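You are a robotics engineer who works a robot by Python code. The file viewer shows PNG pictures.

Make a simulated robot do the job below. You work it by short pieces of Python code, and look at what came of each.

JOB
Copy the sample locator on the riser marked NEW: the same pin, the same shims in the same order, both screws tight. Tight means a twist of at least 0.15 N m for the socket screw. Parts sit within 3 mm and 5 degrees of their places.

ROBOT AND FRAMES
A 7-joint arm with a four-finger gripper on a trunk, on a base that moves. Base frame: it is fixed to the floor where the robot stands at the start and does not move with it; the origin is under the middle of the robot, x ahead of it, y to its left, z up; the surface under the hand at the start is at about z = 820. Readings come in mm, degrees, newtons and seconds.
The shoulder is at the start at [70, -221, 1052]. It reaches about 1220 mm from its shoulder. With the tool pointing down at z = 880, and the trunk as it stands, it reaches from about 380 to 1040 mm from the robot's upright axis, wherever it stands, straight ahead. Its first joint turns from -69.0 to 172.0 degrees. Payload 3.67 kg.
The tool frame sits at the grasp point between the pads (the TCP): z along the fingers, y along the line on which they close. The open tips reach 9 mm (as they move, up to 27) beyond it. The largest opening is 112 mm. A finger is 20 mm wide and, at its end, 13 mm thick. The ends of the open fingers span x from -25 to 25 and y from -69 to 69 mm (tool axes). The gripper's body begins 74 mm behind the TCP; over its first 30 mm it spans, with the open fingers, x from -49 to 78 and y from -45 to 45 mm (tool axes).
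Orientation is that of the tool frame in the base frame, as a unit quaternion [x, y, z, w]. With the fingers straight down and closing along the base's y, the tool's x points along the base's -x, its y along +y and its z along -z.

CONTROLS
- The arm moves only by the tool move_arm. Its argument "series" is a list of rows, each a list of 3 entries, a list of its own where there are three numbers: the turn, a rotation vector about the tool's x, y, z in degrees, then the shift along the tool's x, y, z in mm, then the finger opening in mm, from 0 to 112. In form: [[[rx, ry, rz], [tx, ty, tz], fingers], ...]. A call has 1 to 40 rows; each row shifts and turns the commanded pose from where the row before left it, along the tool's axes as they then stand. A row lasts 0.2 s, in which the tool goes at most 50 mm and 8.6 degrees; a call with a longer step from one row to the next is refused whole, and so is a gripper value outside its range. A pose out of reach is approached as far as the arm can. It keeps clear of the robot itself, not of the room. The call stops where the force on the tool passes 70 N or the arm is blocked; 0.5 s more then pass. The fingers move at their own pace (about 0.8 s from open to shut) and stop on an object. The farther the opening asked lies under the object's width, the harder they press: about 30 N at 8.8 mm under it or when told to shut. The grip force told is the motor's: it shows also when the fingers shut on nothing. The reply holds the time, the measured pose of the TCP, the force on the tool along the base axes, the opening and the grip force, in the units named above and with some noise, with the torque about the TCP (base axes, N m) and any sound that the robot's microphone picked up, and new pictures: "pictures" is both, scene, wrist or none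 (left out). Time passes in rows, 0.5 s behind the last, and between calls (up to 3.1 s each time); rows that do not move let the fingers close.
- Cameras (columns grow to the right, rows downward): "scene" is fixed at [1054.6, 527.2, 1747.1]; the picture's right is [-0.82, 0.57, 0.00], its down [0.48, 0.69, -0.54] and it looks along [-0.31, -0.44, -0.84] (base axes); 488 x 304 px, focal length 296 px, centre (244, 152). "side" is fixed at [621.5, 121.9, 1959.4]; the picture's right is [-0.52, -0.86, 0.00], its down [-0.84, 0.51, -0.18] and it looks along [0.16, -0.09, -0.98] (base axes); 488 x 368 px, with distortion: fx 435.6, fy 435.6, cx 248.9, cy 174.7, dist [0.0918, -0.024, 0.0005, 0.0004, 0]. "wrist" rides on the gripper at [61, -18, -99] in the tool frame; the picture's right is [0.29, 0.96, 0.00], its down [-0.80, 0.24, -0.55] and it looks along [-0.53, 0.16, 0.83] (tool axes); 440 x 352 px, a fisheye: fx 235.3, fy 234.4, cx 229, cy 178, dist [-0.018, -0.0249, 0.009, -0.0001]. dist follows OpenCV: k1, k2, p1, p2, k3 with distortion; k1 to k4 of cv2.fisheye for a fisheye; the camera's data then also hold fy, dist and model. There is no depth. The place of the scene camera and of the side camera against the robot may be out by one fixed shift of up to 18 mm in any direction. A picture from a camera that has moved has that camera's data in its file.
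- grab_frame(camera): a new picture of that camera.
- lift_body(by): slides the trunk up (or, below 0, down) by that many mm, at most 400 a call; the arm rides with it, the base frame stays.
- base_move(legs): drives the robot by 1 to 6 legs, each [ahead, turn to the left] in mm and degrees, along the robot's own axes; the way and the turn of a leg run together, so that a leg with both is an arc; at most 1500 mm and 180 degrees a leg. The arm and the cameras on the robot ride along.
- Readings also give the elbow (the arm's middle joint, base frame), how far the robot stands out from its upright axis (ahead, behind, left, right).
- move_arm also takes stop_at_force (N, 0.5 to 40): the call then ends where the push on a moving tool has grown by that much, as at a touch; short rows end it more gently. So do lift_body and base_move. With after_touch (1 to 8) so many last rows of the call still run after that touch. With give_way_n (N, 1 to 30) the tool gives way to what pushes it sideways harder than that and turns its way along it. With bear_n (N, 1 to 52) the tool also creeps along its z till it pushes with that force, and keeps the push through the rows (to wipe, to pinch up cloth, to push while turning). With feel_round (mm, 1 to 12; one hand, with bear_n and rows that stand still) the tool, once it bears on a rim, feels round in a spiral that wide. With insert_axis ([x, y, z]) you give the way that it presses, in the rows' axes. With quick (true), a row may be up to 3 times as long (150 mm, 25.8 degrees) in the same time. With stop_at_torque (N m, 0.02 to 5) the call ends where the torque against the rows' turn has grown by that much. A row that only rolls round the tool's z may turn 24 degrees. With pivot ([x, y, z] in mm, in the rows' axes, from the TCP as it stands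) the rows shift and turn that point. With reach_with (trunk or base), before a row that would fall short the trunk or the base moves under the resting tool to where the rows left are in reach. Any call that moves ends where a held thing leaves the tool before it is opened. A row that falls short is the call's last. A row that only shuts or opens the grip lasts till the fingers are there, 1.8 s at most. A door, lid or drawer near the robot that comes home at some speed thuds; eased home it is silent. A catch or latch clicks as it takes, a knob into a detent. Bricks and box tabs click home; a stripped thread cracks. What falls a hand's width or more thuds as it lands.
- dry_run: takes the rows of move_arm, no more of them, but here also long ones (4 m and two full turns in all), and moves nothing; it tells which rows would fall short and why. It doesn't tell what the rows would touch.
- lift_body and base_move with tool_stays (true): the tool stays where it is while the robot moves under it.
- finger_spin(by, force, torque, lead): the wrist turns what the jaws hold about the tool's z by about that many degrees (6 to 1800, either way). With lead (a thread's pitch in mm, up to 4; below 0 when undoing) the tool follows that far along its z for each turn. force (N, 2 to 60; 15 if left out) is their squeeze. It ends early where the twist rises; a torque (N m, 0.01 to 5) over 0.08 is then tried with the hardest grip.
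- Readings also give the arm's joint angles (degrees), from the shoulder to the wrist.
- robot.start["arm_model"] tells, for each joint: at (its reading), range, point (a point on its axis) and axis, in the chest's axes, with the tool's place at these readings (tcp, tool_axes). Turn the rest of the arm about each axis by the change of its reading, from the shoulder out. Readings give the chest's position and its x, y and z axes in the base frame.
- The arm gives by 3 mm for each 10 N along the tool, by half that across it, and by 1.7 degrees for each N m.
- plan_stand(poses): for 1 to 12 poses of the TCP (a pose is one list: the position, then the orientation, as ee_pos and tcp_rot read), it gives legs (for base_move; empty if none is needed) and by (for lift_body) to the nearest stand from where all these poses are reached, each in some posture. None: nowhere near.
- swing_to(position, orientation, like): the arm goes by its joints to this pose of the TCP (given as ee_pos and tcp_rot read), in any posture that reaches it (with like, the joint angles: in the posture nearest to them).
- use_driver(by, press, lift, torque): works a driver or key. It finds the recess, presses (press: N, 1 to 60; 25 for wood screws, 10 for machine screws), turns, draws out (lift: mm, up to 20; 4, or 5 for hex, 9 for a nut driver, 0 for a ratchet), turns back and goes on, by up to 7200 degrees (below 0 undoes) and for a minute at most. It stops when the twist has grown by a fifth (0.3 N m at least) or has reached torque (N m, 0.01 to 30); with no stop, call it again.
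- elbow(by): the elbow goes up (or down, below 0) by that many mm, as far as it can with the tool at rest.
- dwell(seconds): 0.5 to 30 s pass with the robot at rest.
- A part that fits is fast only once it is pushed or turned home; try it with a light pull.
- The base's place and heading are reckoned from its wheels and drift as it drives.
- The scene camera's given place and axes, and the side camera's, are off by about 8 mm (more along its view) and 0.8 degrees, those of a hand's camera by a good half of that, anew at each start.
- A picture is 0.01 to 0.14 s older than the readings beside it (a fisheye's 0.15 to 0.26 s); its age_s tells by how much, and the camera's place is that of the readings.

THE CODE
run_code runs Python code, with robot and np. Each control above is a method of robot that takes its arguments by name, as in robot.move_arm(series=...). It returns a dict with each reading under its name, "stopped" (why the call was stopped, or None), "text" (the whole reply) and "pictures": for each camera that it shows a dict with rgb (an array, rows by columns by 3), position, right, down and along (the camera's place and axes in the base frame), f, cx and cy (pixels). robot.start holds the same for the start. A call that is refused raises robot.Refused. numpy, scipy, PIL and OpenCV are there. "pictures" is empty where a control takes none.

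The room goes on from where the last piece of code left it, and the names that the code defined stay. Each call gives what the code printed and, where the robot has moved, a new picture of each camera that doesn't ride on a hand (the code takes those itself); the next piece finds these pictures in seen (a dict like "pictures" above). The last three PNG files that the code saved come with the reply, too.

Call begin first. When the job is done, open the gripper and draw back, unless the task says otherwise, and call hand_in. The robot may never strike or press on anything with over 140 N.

Request:
begin()

```text
The code runs in /workdir/runs/start0.
t: 0.0
ee_pos: [635.4, 47.2, 1145.9]
tcp_rot: [0.0, 1.0, 0.0, 0.0]
ft_force: [0.9, -1.0, -0.4]
ft_torque: [0.02, 0.01, -0.04]
width: 112.1
gripper_force: 0.0
joint angles: [165.7, -6.7, 24.6, 100.0, 0.0, -64.3, 25.4]
elbow: [227.5, -144.9, 1542.3]
trunk travel left (down, up): [-500.0, 340.0]
robot x, y, heading: [-2.7, -1.0, 0.1]
stands out: [698.0, 280.0, 300.0, 300.0]
chest position: [0.6, -0.3, 1050.8]
chest axes: [[1.0, 0.0, -0.0001], [0.0, 1.0, 0.0001], [0.0001, -0.0001, 1.0]]
at 0 s; pictures: scene, side
```

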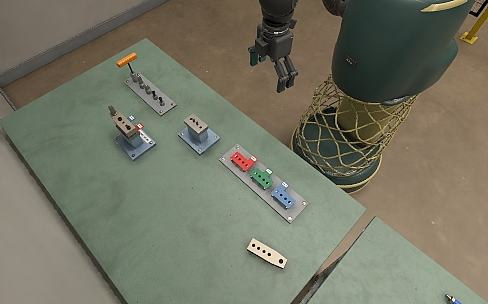

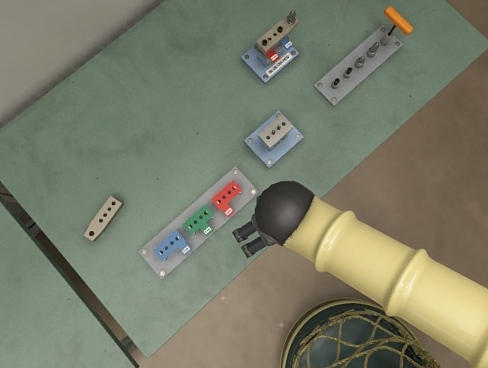

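```python
from PIL import Image
import cv2
print(robot.start.keys())
for k,v in robot.start.items():
    if k!='pictures': print(k,v)
for c,p in robot.start['pictures'].items():
    print(c,{k:(v if k!='rgb' else v.shape) for k,v in p.items()})
    Image.fromarray(p['rgb']).resize((p['rgb'].shape[1]*3,p['rgb'].shape[0]*3),Image.LANCZOS).save(c+'.png')
r=robot.grab_frame(camera='wrist')
print(r['text'])
p=r['pictures']['wrist']
print({k:(v if k!='rgb' else v.shape) for k,v in p.items()})
Image.fromarray(p['rgb']).resize((880*3//2,704*3//2),Image.LANCZOS).save('w.png')
```

```text
dict_keys(['stopped', 'text', 't', 'ee_pos', 'tcp_rot', 'ft_force', 'ft_torque', 'width', 'gripper_force', 'joint angles', 'elbow', 'trunk travel left (down, up)', 'robot x, y, heading', 'stands out', 'chest position', 'chest axes', 'pictures', 'arm_model'])
stopped None
text t: 0.0
ee_pos: [635.4, 47.2, 1145.9]
tcp_rot: [0.0, 1.0, 0.0, 0.0]
ft_force: [0.9, -1.0, -0.4]
ft_torque: [0.02, 0.01, -0.04]
width: 112.1
gripper_force: 0.0
joint angles: [165.7, -6.7, 24.6, 100.0, 0.0, -64.3, 25.4]
elbow: [227.5, -144.9, 1542.3]
trunk travel left (down, up): [-500.0, 340.0]
robot x, y, heading: [-2.7, -1.0, 0.1]
stands out: [698.0, 280.0, 300.0, 300.0]
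chest position: [0.6, -0.3, 1050.8]
chest axes: [[1.0, 0.0, -0.0001], [0.0, 1.0, 0.0001], [0.0001, -0.0001, 1.0]]
t 0.0
ee_pos [635.4, 47.2, 1145.9]
tcp_rot [0.0, 1.0, 0.0, 0.0]
ft_force [0.9, -1.0, -0.4]
ft_torque [0.02, 0.01, -0.04]
width 112.1
gripper_force 0.0
joint angles [165.7, -6.7, 24.6, 100.0, 0.0, -64.3, 25.4]
elbow [227.5, -144.9, 1542.3]
trunk travel left (down, up) [-500.0, 340.0]
robot x, y, heading [-2.7, -1.0, 0.1]
stands out [698.0, 280.0, 300.0, 300.0]
chest position [0.6, -0.3, 1050.8]
chest axes [[1.0, 0.0, -0.0001], [0.0, 1.0, 0.0001], [0.0001, -0.0001, 1.0]]
arm_model {'at': [165.71, -6.71, 24.56, 99.96, 0.02, -64.28, 25.39], 'range': [[-66.0, 170.0], [-23.0, 147.0], [-147.0, 147.0], [2.0, 144.0], [-164.0, 164.0], [-115.0, 115.0], [-172.0, 172.0]], 'point': [[69.9, -136.0, 0.1], [69.9, -221.3, 0.1], [108.1, -203.1, 150.3], [229.0, -145.4, 490.7], [368.4, -79.3, 457.0], [634.1, 46.8, 315.4], [634.1, 46.8, 260.4]], 'axis': [[0.0, -1.0, 0.0001], [0.9691, 0.0, -0.2466], [0.2449, 0.1169, 0.9625], [-0.4289, 0.9033, -0.0006], [0.814, 0.3863, -0.4338], [0.4288, -0.9034, 0.0002], [0.0002, -0.0001, -1.0]], 'slides': [False, False, False, False, False, False, False], 'tcp': [634.1, 46.7, 93.9], 'tool_axes': [[-1.0, 0.0, -0.0002], [0.0, 1.0, -0.0001], [0.0002, -0.0001, -1.0]]}
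scene {'position': array([1054.6,  527.2, 1747.1]), 'right': array([-0.8212,  0.5706,  0.    ]), 'down': array([ 0.4821,  0.6938, -0.535 ]), 'along': array([-0.3053, -0.4394, -0.8449]), 'f': 296.1, 'cx': 244.0, 'cy': 152.0, 'age_s': 0.057, 'rgb': (304, 488, 3)}
wrist {'position': array([ 573.8,   27.7, 1244.7]), 'right': array([-2.877e-01,  9.577e-01, -5.000e-04]), 'down': array([0.7975, 0.2398, 0.5536]), 'along': array([ 0.5303,  0.1588, -0.8328]), 'f': 235.3, 'cx': 229.0, 'cy': 178.0, 'fy': 234.4, 'dist': array([-0.018 , -0.0249,  0.009 , -0.0001]), 'model': 'fisheye', 'age_s': 0.189, 'rgb': (352, 440, 3)}
side {'position': array([ 621.5,  121.9, 1959.4]), 'right': array([-0.5175, -0.8557,  0.    ]), 'down': array([-0.8414,  0.5089, -0.1819]), 'along': array([ 0.1557, -0.0941, -0.9833]), 'f': 435.6, 'cx': 248.9, 'cy': 174.7, 'fy': 435.6, 'dist': array([ 0.0918, -0.024 ,  0.0005,  0.0004,  0.    ]), 'model': 'radial', 'age_s': 0.073, 'rgb': (368, 488, 3)}
taken
{'position': array([ 573.8,   27.7, 1244.7]), 'right': array([-2.877e-01,  9.577e-01, -5.000e-04]), 'down': array([0.7975, 0.2398, 0.5536]), 'along': array([ 0.5303,  0.1588, -0.8328]), 'f': 235.3, 'cx': 229.0, 'cy': 178.0, 'fy': 234.4, 'dist': array([-0.018 , -0.0249,  0.009 , -0.0001]), 'model': 'fisheye', 'age_s': 0.189, 'rgb': (352, 440, 3)}
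at 0 s; pictures: wrist.png, side.png, w.png
```

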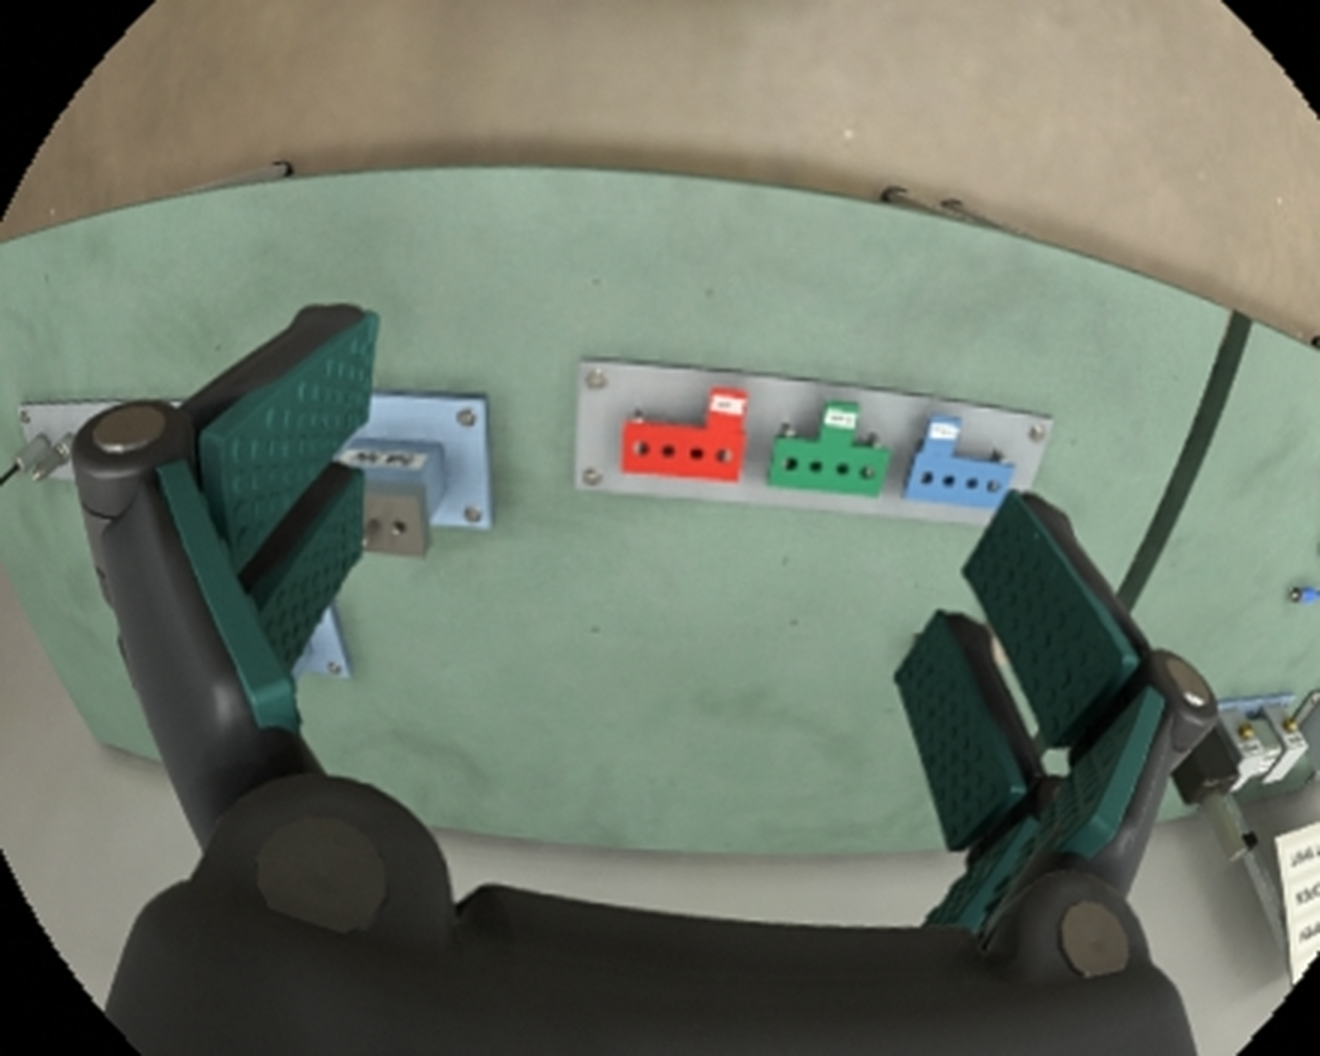

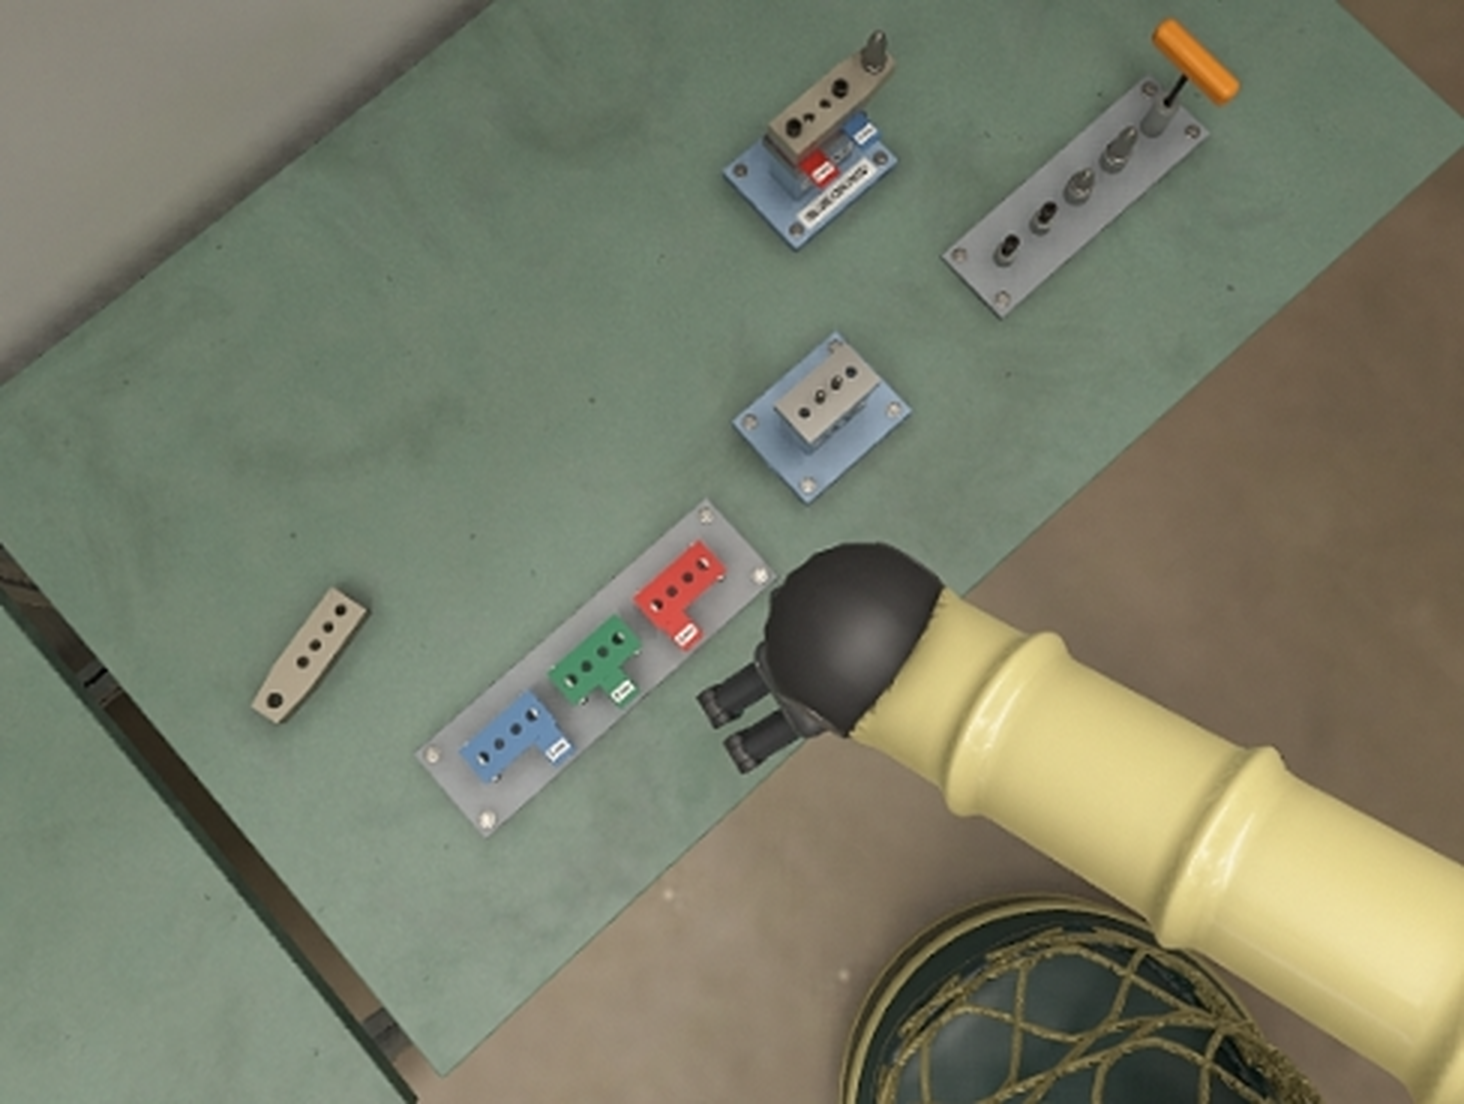

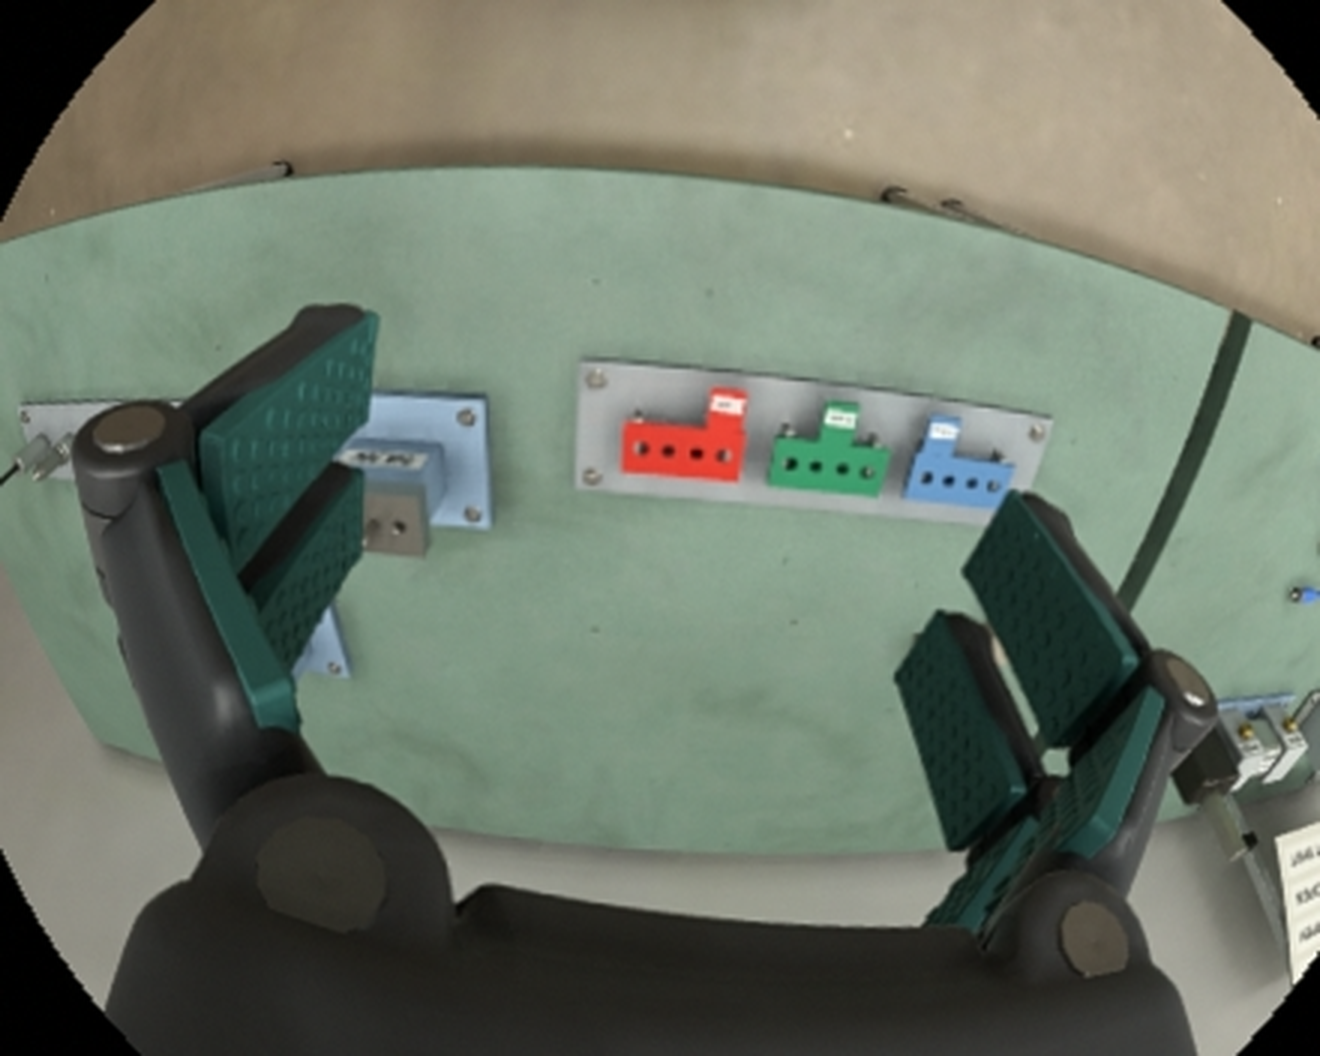

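```python
from scipy.spatial.transform import Rotation as Rot
from scipy.optimize import least_squares
import pickle, time
def unproj(p,uv):
    uv=np.atleast_2d(np.array(uv,float))
    K=np.array([[p['f'],0,p['cx']],[0,p.get('fy',p['f']),p['cy']],[0,0,1.]])
    m=p.get('model')
    if m=='fisheye':
        xd=(uv[:,0]-p['cx'])/p['f']; yd=(uv[:,1]-p['cy'])/p['fy']
        rd=np.hypot(xd,yd)+1e-12; th=rd.copy(); k=p['dist']
        for i in range(20):
            th=rd/(1+k[0]*th**2+k[1]*th**4+k[2]*th**6+k[3]*th**8)
        d=np.c_[np.sin(th)*xd/rd,np.sin(th)*yd/rd,np.cos(th)]
    elif m=='radial':
        n=cv2.undistortPoints(uv.reshape(-1,1,2),K,np.array(p['dist'])).reshape(-1,2); d=np.c_[n,np.ones(len(n))]
    else:
        d=np.c_[(uv[:,0]-p['cx'])/p['f'],(uv[:,1]-p['cy'])/p['f'],np.ones(len(uv))]
    R=np.array([p['right'],p['down'],p['along']])
    d=d@R
    return d/np.linalg.norm(d,axis=1)[:,None]
def proj(p,X):
    X=np.atleast_2d(np.array(X,float))
    R=np.array([p['right'],p['down'],p['along']])
    c=(X-p['position'])@R.T
    m=p.get('model')
    if m=='fisheye':
        r=np.hypot(c[:,0],c[:,1])+1e-12; th=np.arctan2(r,c[:,2]); k=p['dist']
        rd=th*(1+k[0]*th**2+k[1]*th**4+k[2]*th**6+k[3]*th**8)
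        return np.c_[p['f']*rd*c[:,0]/r+p['cx'],p['fy']*rd*c[:,1]/r+p['cy']]
    x=c[:,0]/c[:,2];y=c[:,1]/c[:,2]
    if m=='radial':
        k1,k2,p1,p2,k3=p['dist'];r2=x*x+y*y;s=1+k1*r2+k2*r2**2+k3*r2**3
        x,y=x*s+2*p1*x*y+p2*(r2+2*x*x),y*s+p1*(r2+2*y*y)+2*p2*x*y
    return np.c_[p['f']*x+p['cx'],p.get('fy',p['f'])*y+p['cy']]
def onz(p,uv,z):
    d=unproj(p,uv); t=(z-p['position'][2])/d[:,2]
    return p['position']+d*t[:,None]
np.set_printoptions(precision=2,suppress=True,linewidth=160)
S=robot.start['pictures']['side']; W0=robot.start['pictures']['wrist']
def s3(u,v): return [(u+.5)/3-.5,(v+.5)/3-.5]
for n,uv,z in [('new base',[(735,423),(836,333),(912,410),(807,503)],828),('new top',[(804,412),(851,372)],880),('sample base',[(724,174),(795,250),(897,160)],828),('sample top',[(794,127),(840,88),(873,58)],900),
  ('rack',[(943,257),(1002,318),(1209,133),(1148,75)],826),('rack items',[(1008,250),(1044,217),(1080,187),(1118,157),(1157,122)],845),('shimrack',[(707,499),(776,576),(485,837),(416,756)],826),
  ('red',[(703,563),(656,604)],840),('green',[(618,638),(570,680)],840),('blue',[(532,714),(484,757)],840),('block',[(340,609),(302,662),(274,700)],838)]:
    print(n,onz(S,[s3(*q) for q in uv],z))
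print(onz(W0,[s3(580,358),s3(1052,417),s3(576,489),s3(487,394),s3(491,527)],826))
def crop(p,box,s,name):
    im=Image.fromarray(p['rgb']).crop(box); im.resize((im.width*s,im.height*s),Image.BICUBIC).save(name)
crop(robot.start['pictures']['scene'],(90,40,240,170),8,'a.png')
crop(S,(230,0,420,175),7,'b.png')
```

```text
new base [[ 885.86  -24.65  828.  ]
 [ 910.36 -145.89  828.  ]
 [ 814.19 -166.04  828.  ]
 [ 790.54  -41.45  828.  ]]
new top [[ 851.52  -73.26  880.  ]
 [ 860.8  -126.22  880.  ]]
sample base [[1093.25 -137.8   828.  ]
 [ 996.78 -155.41  828.  ]
 [1022.14 -280.95  828.  ]]
sample top [[1068.68 -195.31  900.  ]
 [1078.57 -248.22  900.  ]
 [1087.26 -287.34  900.  ]]
rack [[ 921.54 -267.49  826.  ]
 [ 844.94 -281.63  826.  ]
 [ 895.05 -537.43  826.  ]
 [ 971.73 -522.27  826.  ]]
rack items [[ 891.77 -313.87  845.  ]
 [ 901.11 -358.06  845.  ]
 [ 908.1  -400.85  845.  ]
 [ 914.15 -445.28  845.  ]
 [ 923.75 -493.21  845.  ]]
shimrack [[839.72  32.11 826.  ]
 [749.37  15.69 826.  ]
 [687.54 339.31 826.  ]
 [776.23 356.88 826.  ]]
red [[790.22  65.19 840.  ]
 [780.5  118.07 840.  ]]
green [[772.12 160.66 840.  ]
 [762.36 213.32 840.  ]]
blue [[754.21 254.72 840.  ]
 [744.03 306.24 840.  ]]
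block [[917.12 350.66 838.  ]
 [893.62 398.68 838.  ]
 [877.35 433.01 838.  ]]
[[731.84   4.26 826.  ]
 [669.36 325.85 826.  ]
 [826.04  22.6  826.  ]
 [771.86 -50.21 826.  ]
 [874.95 -31.63 826.  ]]
at 0 s; pictures: a.png, b.png
```

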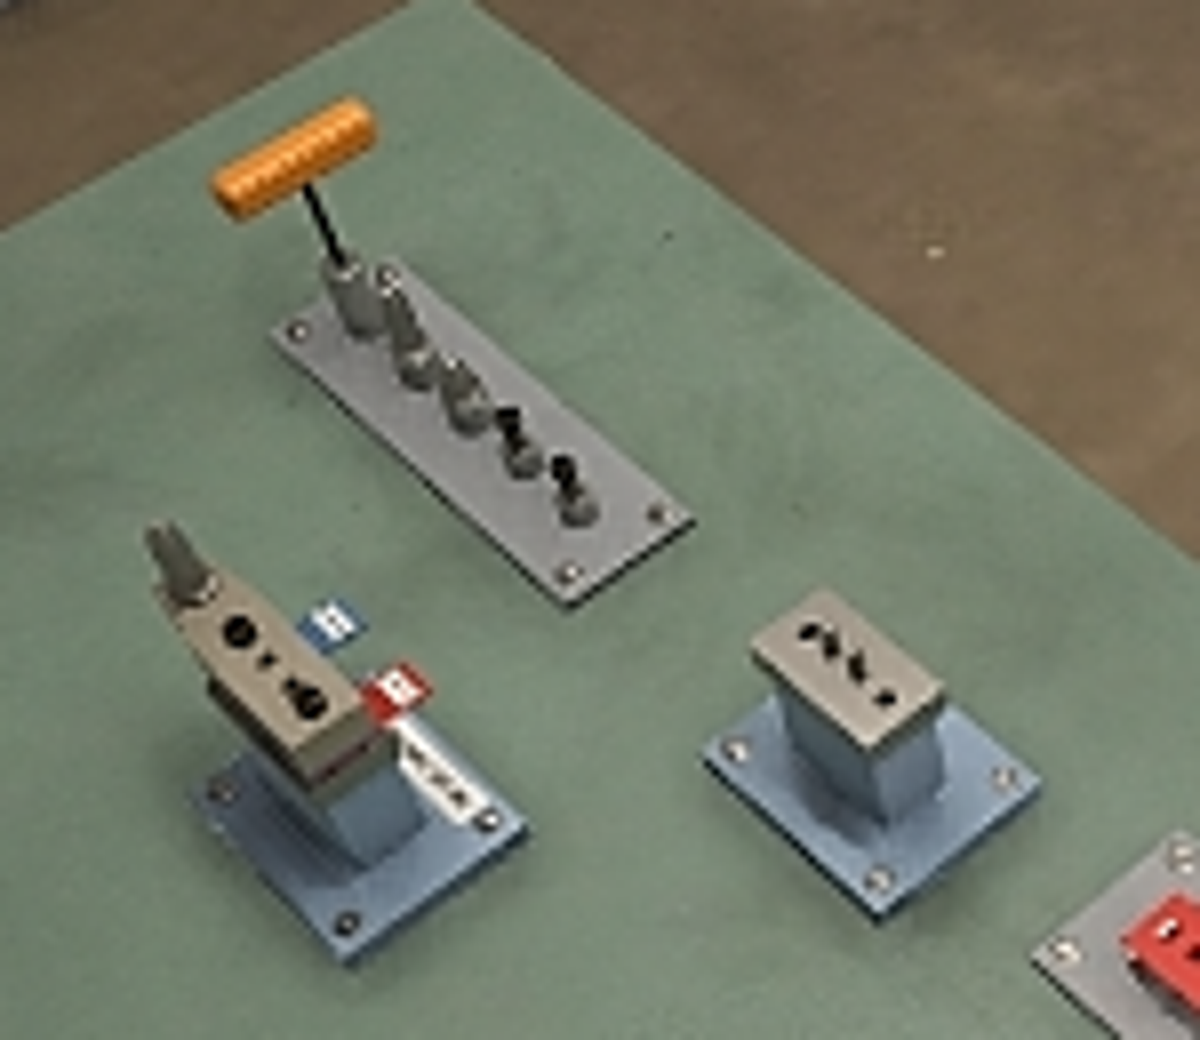

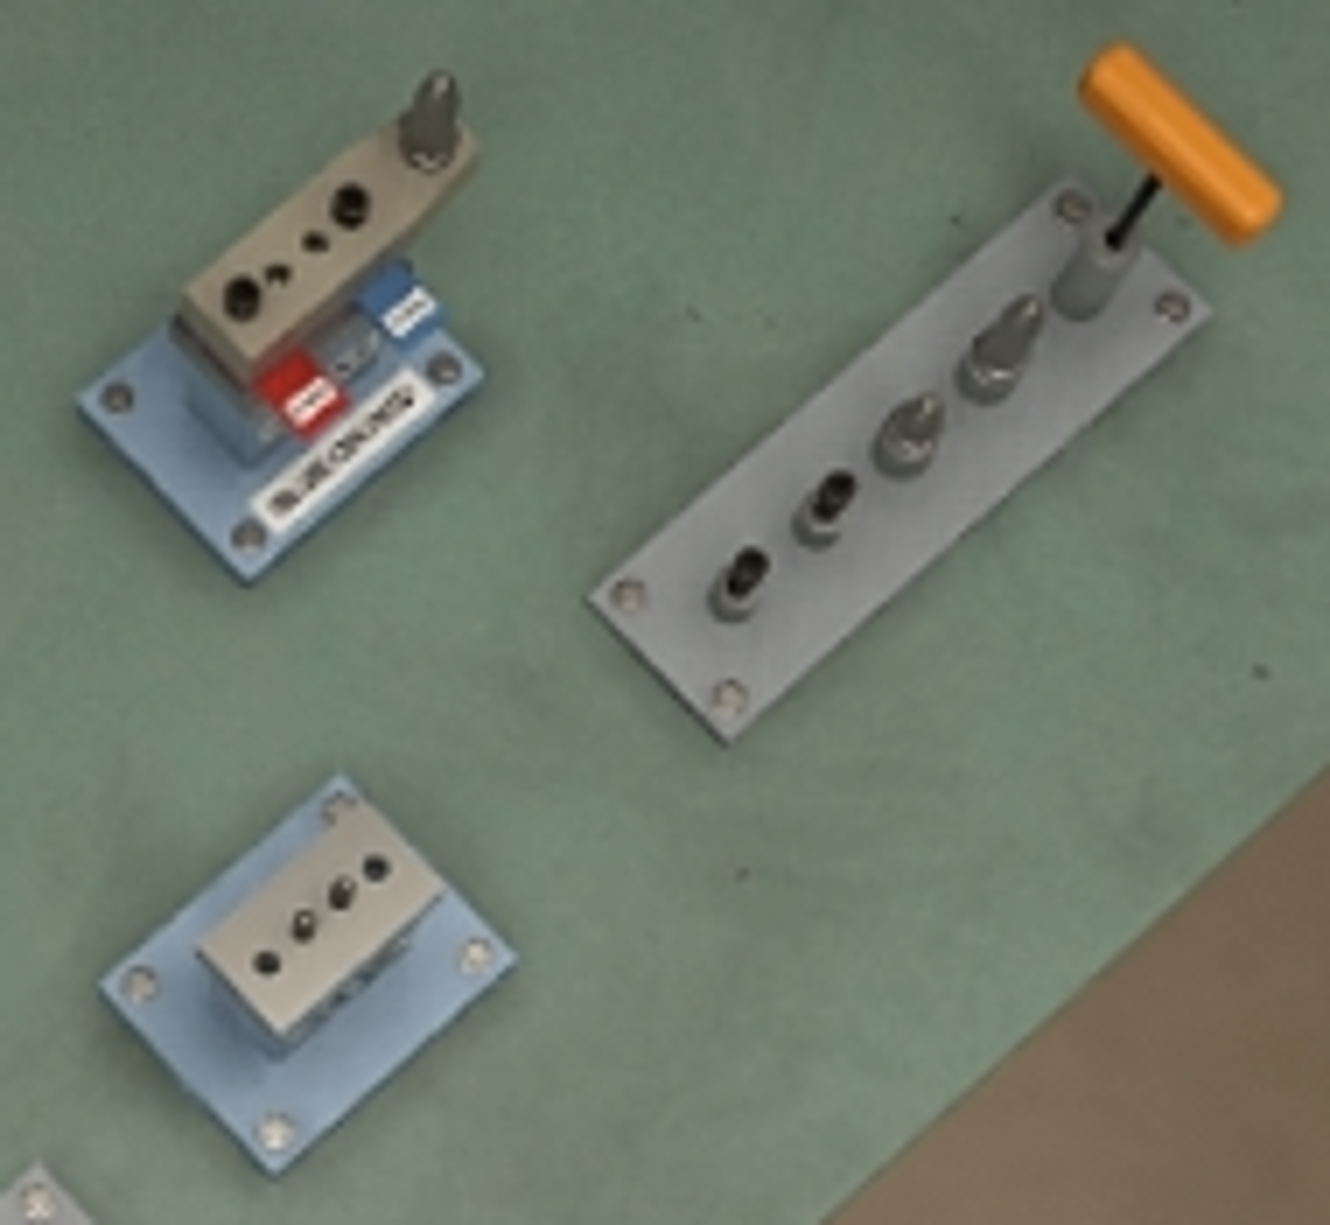

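```python
print('table edge',onz(S,[s3(443,1076),s3(1463,150),s3(960,600),s3(0,387),s3(490,5)],820))
def Rdown(yaw):  # yaw: rotation about base z from start orientation
    return Rot.from_euler('z',yaw,degrees=True)*Rot.from_quat([0,1,0,0])
poses=[[*p,*Rdown(y).as_quat()] for p,y in [((890,385,840),10),((910,-500,950),10),((840,-110,900),10),((840,-110,900),100),((840,-110,900),-80),((770,80,840),10),((1000,-220,1000),10)]]
try:
    r=robot.plan_stand(poses=poses); print(r['text'])
except Exception as e: print(e)
```

```text
table edge [[ 542.14  457.79  820.  ]
 [ 762.48 -721.83  820.  ]
 [ 648.79 -111.59  820.  ]
 [1248.73  512.32  820.  ]
 [1353.35  -37.19  820.  ]]
legs: [[0.0, 18.4], [237.2, 0.0], [0.0, -18.4]]
by: 0.0
at 0 s; pictures: scene, side
```

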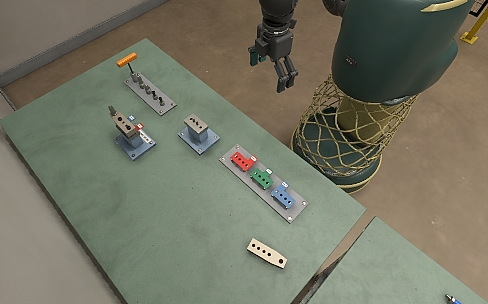

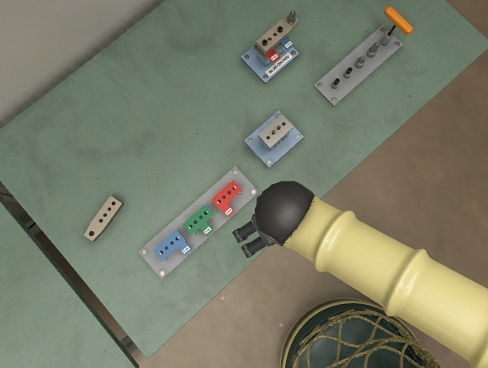

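```python
r=robot.base_move(legs=[[0,10.5],[210,0]]); print(r['text'])
```

```text
t: 2.9
ee_pos: [816.5, 199.9, 1145.6]
tcp_rot: [-0.092, 0.996, 0.0, 0.001]
ft_force: [-0.8, -0.2, 0.0]
ft_torque: [-0.03, -0.02, -0.02]
width: 112.1
gripper_force: 0.0
joint angles: [165.7, -6.7, 24.6, 100.0, 0.0, -64.2, 25.4]
elbow: [455.6, -63.6, 1540.9]
trunk travel left (down, up): [-500.0, 340.0]
robot x, y, heading: [199.9, 37.8, 10.5]
stands out: [698.0, 280.0, 300.0, 300.0]
chest position: [202.3, 38.4, 1052.6]
chest axes: [[0.9833, 0.1818, 0.0001], [-0.1818, 0.9833, 0.0001], [-0.0001, -0.0002, 1.0]]
at 3 s; pictures: scene, side
```

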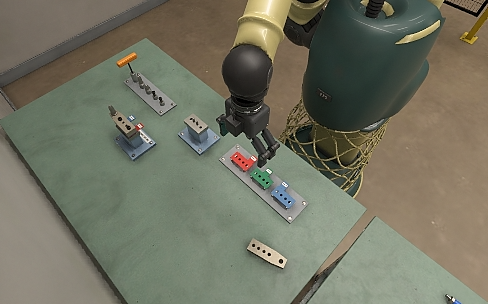

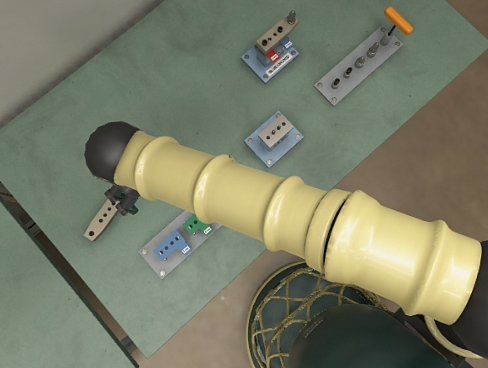

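```python
TH=10.5
RT=Rot.from_euler('z',TH,degrees=True)
def T2B(p): return RT.apply(np.array(p,float))
def B2T(p): return RT.inv().apply(np.array(p,float))
def RD(yaw,tilt=0,roll=0):
    # orientation in table frame; tilt about tool y, roll about tool x
    return Rot.from_euler('z',yaw,degrees=True)*Rot.from_quat([0,1,0,0])*Rot.from_euler('yx',[tilt,roll],degrees=True)
ST={'w':112.0}
LOG=[]
def upd(r):
    ST['r']=r; ST['p']=B2T(r['ee_pos']); ST['R']=RT.inv()*Rot.from_quat(r['tcp_rot']); ST['f']=B2T(r['ft_force']); ST['tq']=B2T(r['ft_torque'])
    LOG.append({k:v for k,v in r.items() if k!='pictures'})
    return r
def yawof(R):
    y=R.apply([0,1,0]); return np.degrees(np.arctan2(-y[0],y[1]))
def show(tag=''):
    r=ST['r']
    extra=[l for l in r['text'].split('\n') if not l.split(':')[0] in ('t','ee_pos','tcp_rot','ft_force','ft_torque','width','gripper_force','joint angles','elbow','trunk travel left (down, up)','robot x, y, heading','stands out','chest position','chest axes')]
    print(tag,'p',ST['p'],'yaw %.1f'%yawof(ST['R']),'z',ST['R'].apply([0,0,1]).round(3).tolist(),'F',ST['f'],'T',ST['tq'],'w',r['width'],'gf',r['gripper_force'],'stop',r['stopped'],extra)
def rows_to(p0,R0,p1,R1,w,step=40,astep=8,n=None):
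    p0=np.array(p0,float);p1=np.array(p1,float)
    rv=(R0.inv()*R1).as_rotvec(degrees=True)
    if n is None: n=int(max(1,np.ceil(np.linalg.norm(p1-p0)/step),np.ceil(np.linalg.norm(rv)/astep)))
    rows=[];R=R0
    for i in range(n):
        rows.append([(rv/n).tolist(),R.inv().apply((p1-p0)/n).tolist(),float(w)])
        R=R*Rot.from_rotvec(rv/n,degrees=True)
    return rows
def hold(n=1,w=None): return [[[0,0,0],[0,0,0],float(ST['w'] if w is None else w)] for i in range(n)]
def goto(p,R=None,w=None,step=40,astep=8,tail=1,**kw):
    if R is None: R=ST.get('Rc',ST['R'])
    if w is not None: ST['w']=w
    rows=rows_to(ST['p'],ST['R'],p,R,ST['w'],step,astep)+hold(tail)
    ST['Rc']=R; ST['pc']=np.array(p,float)
    while rows:
        r=upd(robot.move_arm(series=rows[:40],**kw)); rows=rows[40:]
        if r['stopped']: print('STOPPED',r['stopped']); break
    return r
def camT(p):
    q=dict(p)
    for k in ('position','right','down','along'): q[k]=B2T(p[k])
    return q
PICS={}
def snap(name,s=3,save=True):
    r=robot.grab_frame(camera='wrist'); p=camT(r['pictures']['wrist']); p['tcp']=ST['p'].copy(); p['R']=ST['R']; PICS[name]=p
    if save: Image.fromarray(p['rgb']).resize((440*s,352*s),Image.BICUBIC).save(name+'.png')
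    return p
upd(r); show()
goto([860,-400,1100],RD(0)); show()
goto([880,-410,1010],RD(0)); show()
p=snap('s1')
print(p['position'],p['along'])
```

```text
p [ 839.26   47.76 1145.6 ] yaw 0.1 z [0.002, -0.0, -1.0] F [-0.82 -0.05  0.  ] T [-0.03 -0.01 -0.02] w 112.1 gf 0.0 stop None []
 p [ 859.62 -400.46 1100.  ] yaw 0.1 z [0.002, -0.0, -1.0] F [ 0.78 -0.75  0.3 ] T [-0.04 -0.03  0.02] w 112.1 gf 0.0 stop None ["joints allow a turn about the tool's z of: [150.0, -210.0]"]
 p [ 881.26 -410.98 1011.  ] yaw -0.1 z [-0.004, 0.002, -1.0] F [-0.14  0.33  0.6 ] T [-0.01  0.02  0.03] w 112.1 gf 0.0 stop None ["joints allow a turn about the tool's z of: [170.0, -200.0]"]
[ 819.76 -427.85 1109.7 ] [ 0.53  0.16 -0.84]
at 8 s; pictures: scene, side, s1.png
```

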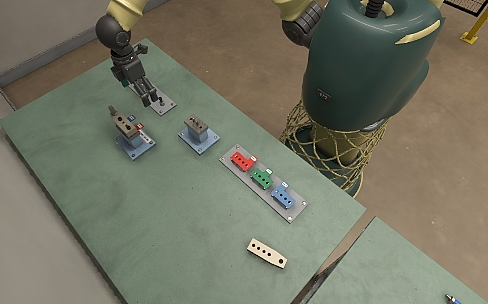

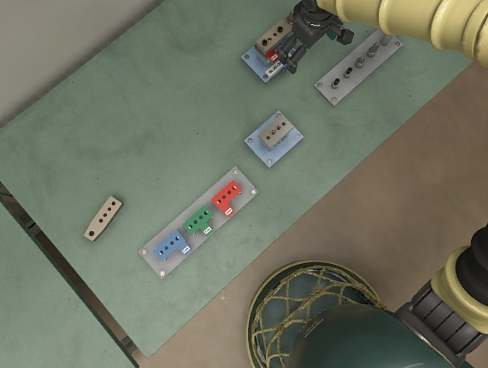

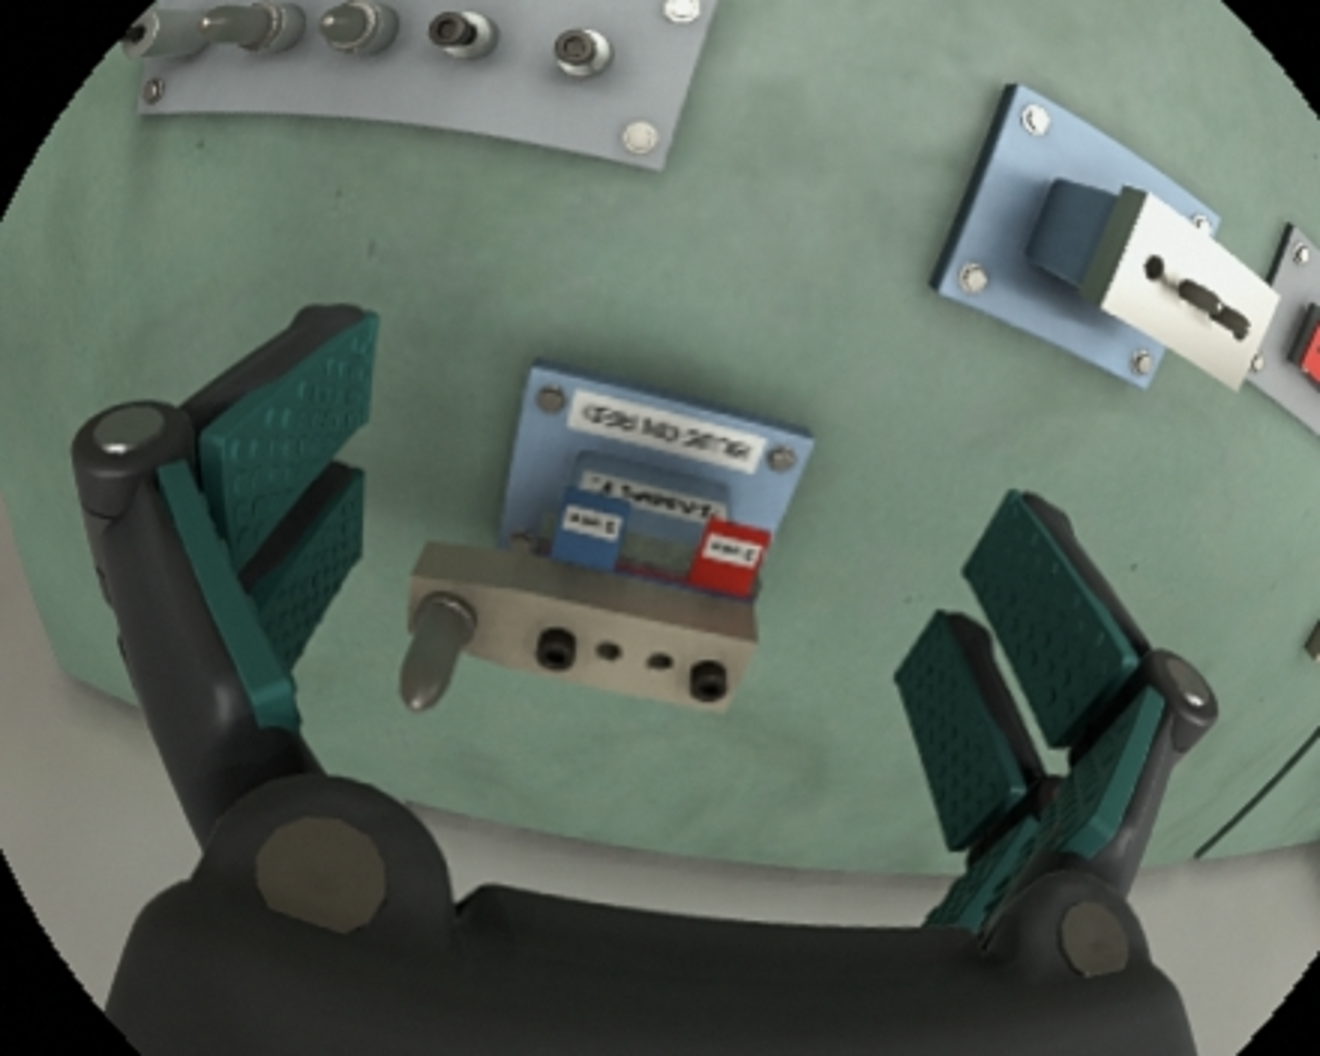

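```python
goto([890,-415,950],RD(0)); show()
p=snap('s2')
crop(p,(90,110,310,290),6,'a.png')
```

```text
p [ 890.13 -414.15  949.  ] yaw 0.1 z [0.001, -0.006, -1.0] F [ 0.87 -0.26  1.2 ] T [-0.01  0.01  0.  ] w 112.1 gf 0.0 stop None ["joints allow a turn about the tool's z of: [180.0, -200.0]"]
at 9 s; pictures: scene, side, s2.png, a.png
```

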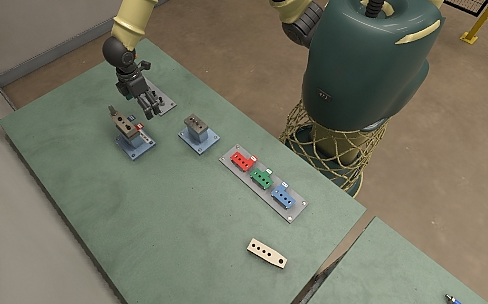

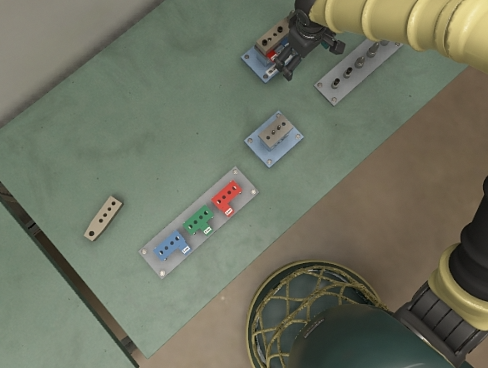

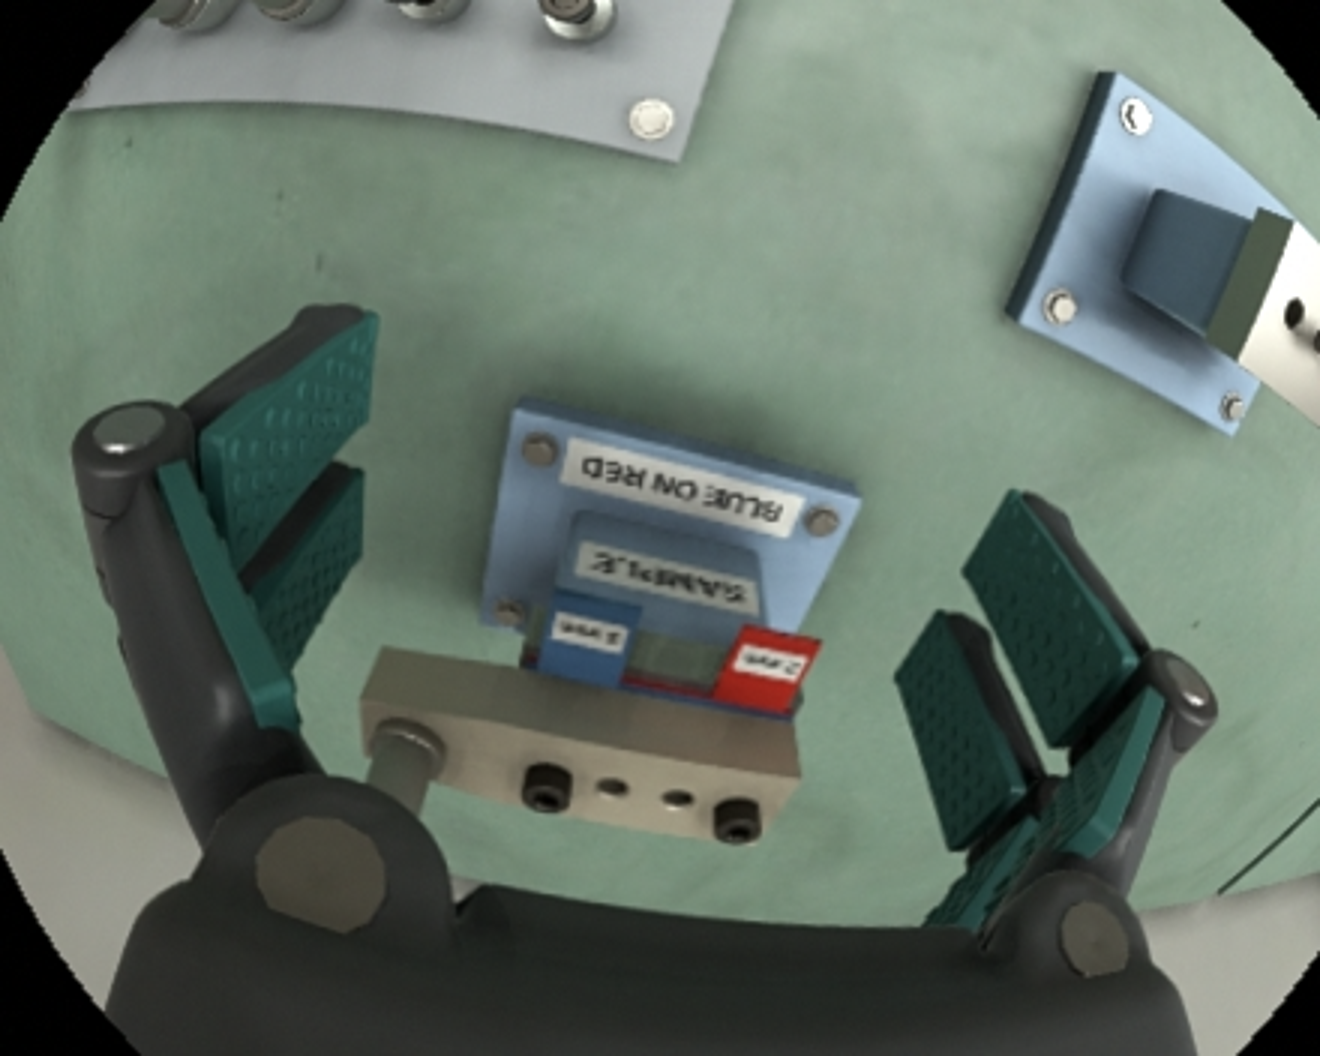

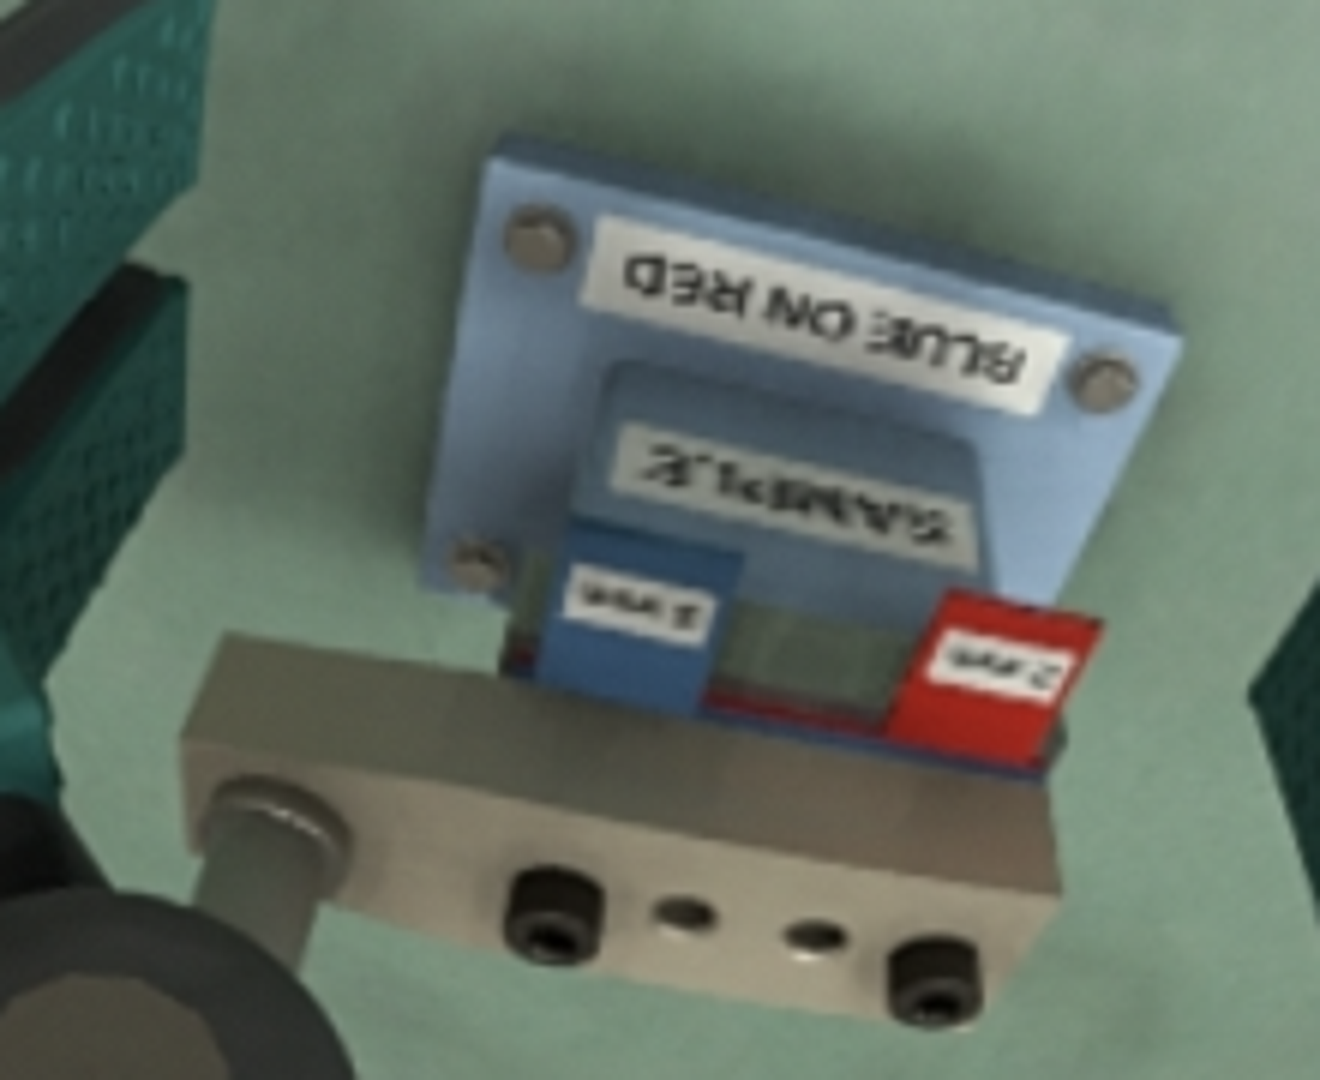

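```python
goto([890,-415,1040]); 
goto([900,-450,1040]);show();p=snap('s3')
goto([740,-520,1040]);show();p=snap('k1')
goto([720,-540,980]);show();p=snap('k2')
```

```text
p [ 901.94 -450.31 1040.8 ] yaw -0.1 z [0.002, -0.002, -1.0] F [-0.7   0.64 -0.2 ] T [0.01 0.01 0.01] w 112.1 gf 0.1 stop None ["joints allow a turn about the tool's z of: [190.0, -200.0]"]
 p [ 738.84 -522.59 1040.2 ] yaw -0.1 z [0.0, 0.0, -1.0] F [ 0.1  -0.02  0.2 ] T [0.01 0.02 0.01] w 112.1 gf 0.0 stop None ["joints allow a turn about the tool's z of: [130.0, -140.0]"]
 p [ 722.03 -538.09  980.4 ] yaw 0.1 z [-0.002, 0.0, -1.0] F [-0.19 -0.47  0.  ] T [ 0.03 -0.02  0.  ] w 112.1 gf 0.0 stop None ["joints allow a turn about the tool's z of: [270.0, -150.0]"]
at 15 s; pictures: scene, side, s3.png, k1.png, k2.png
```

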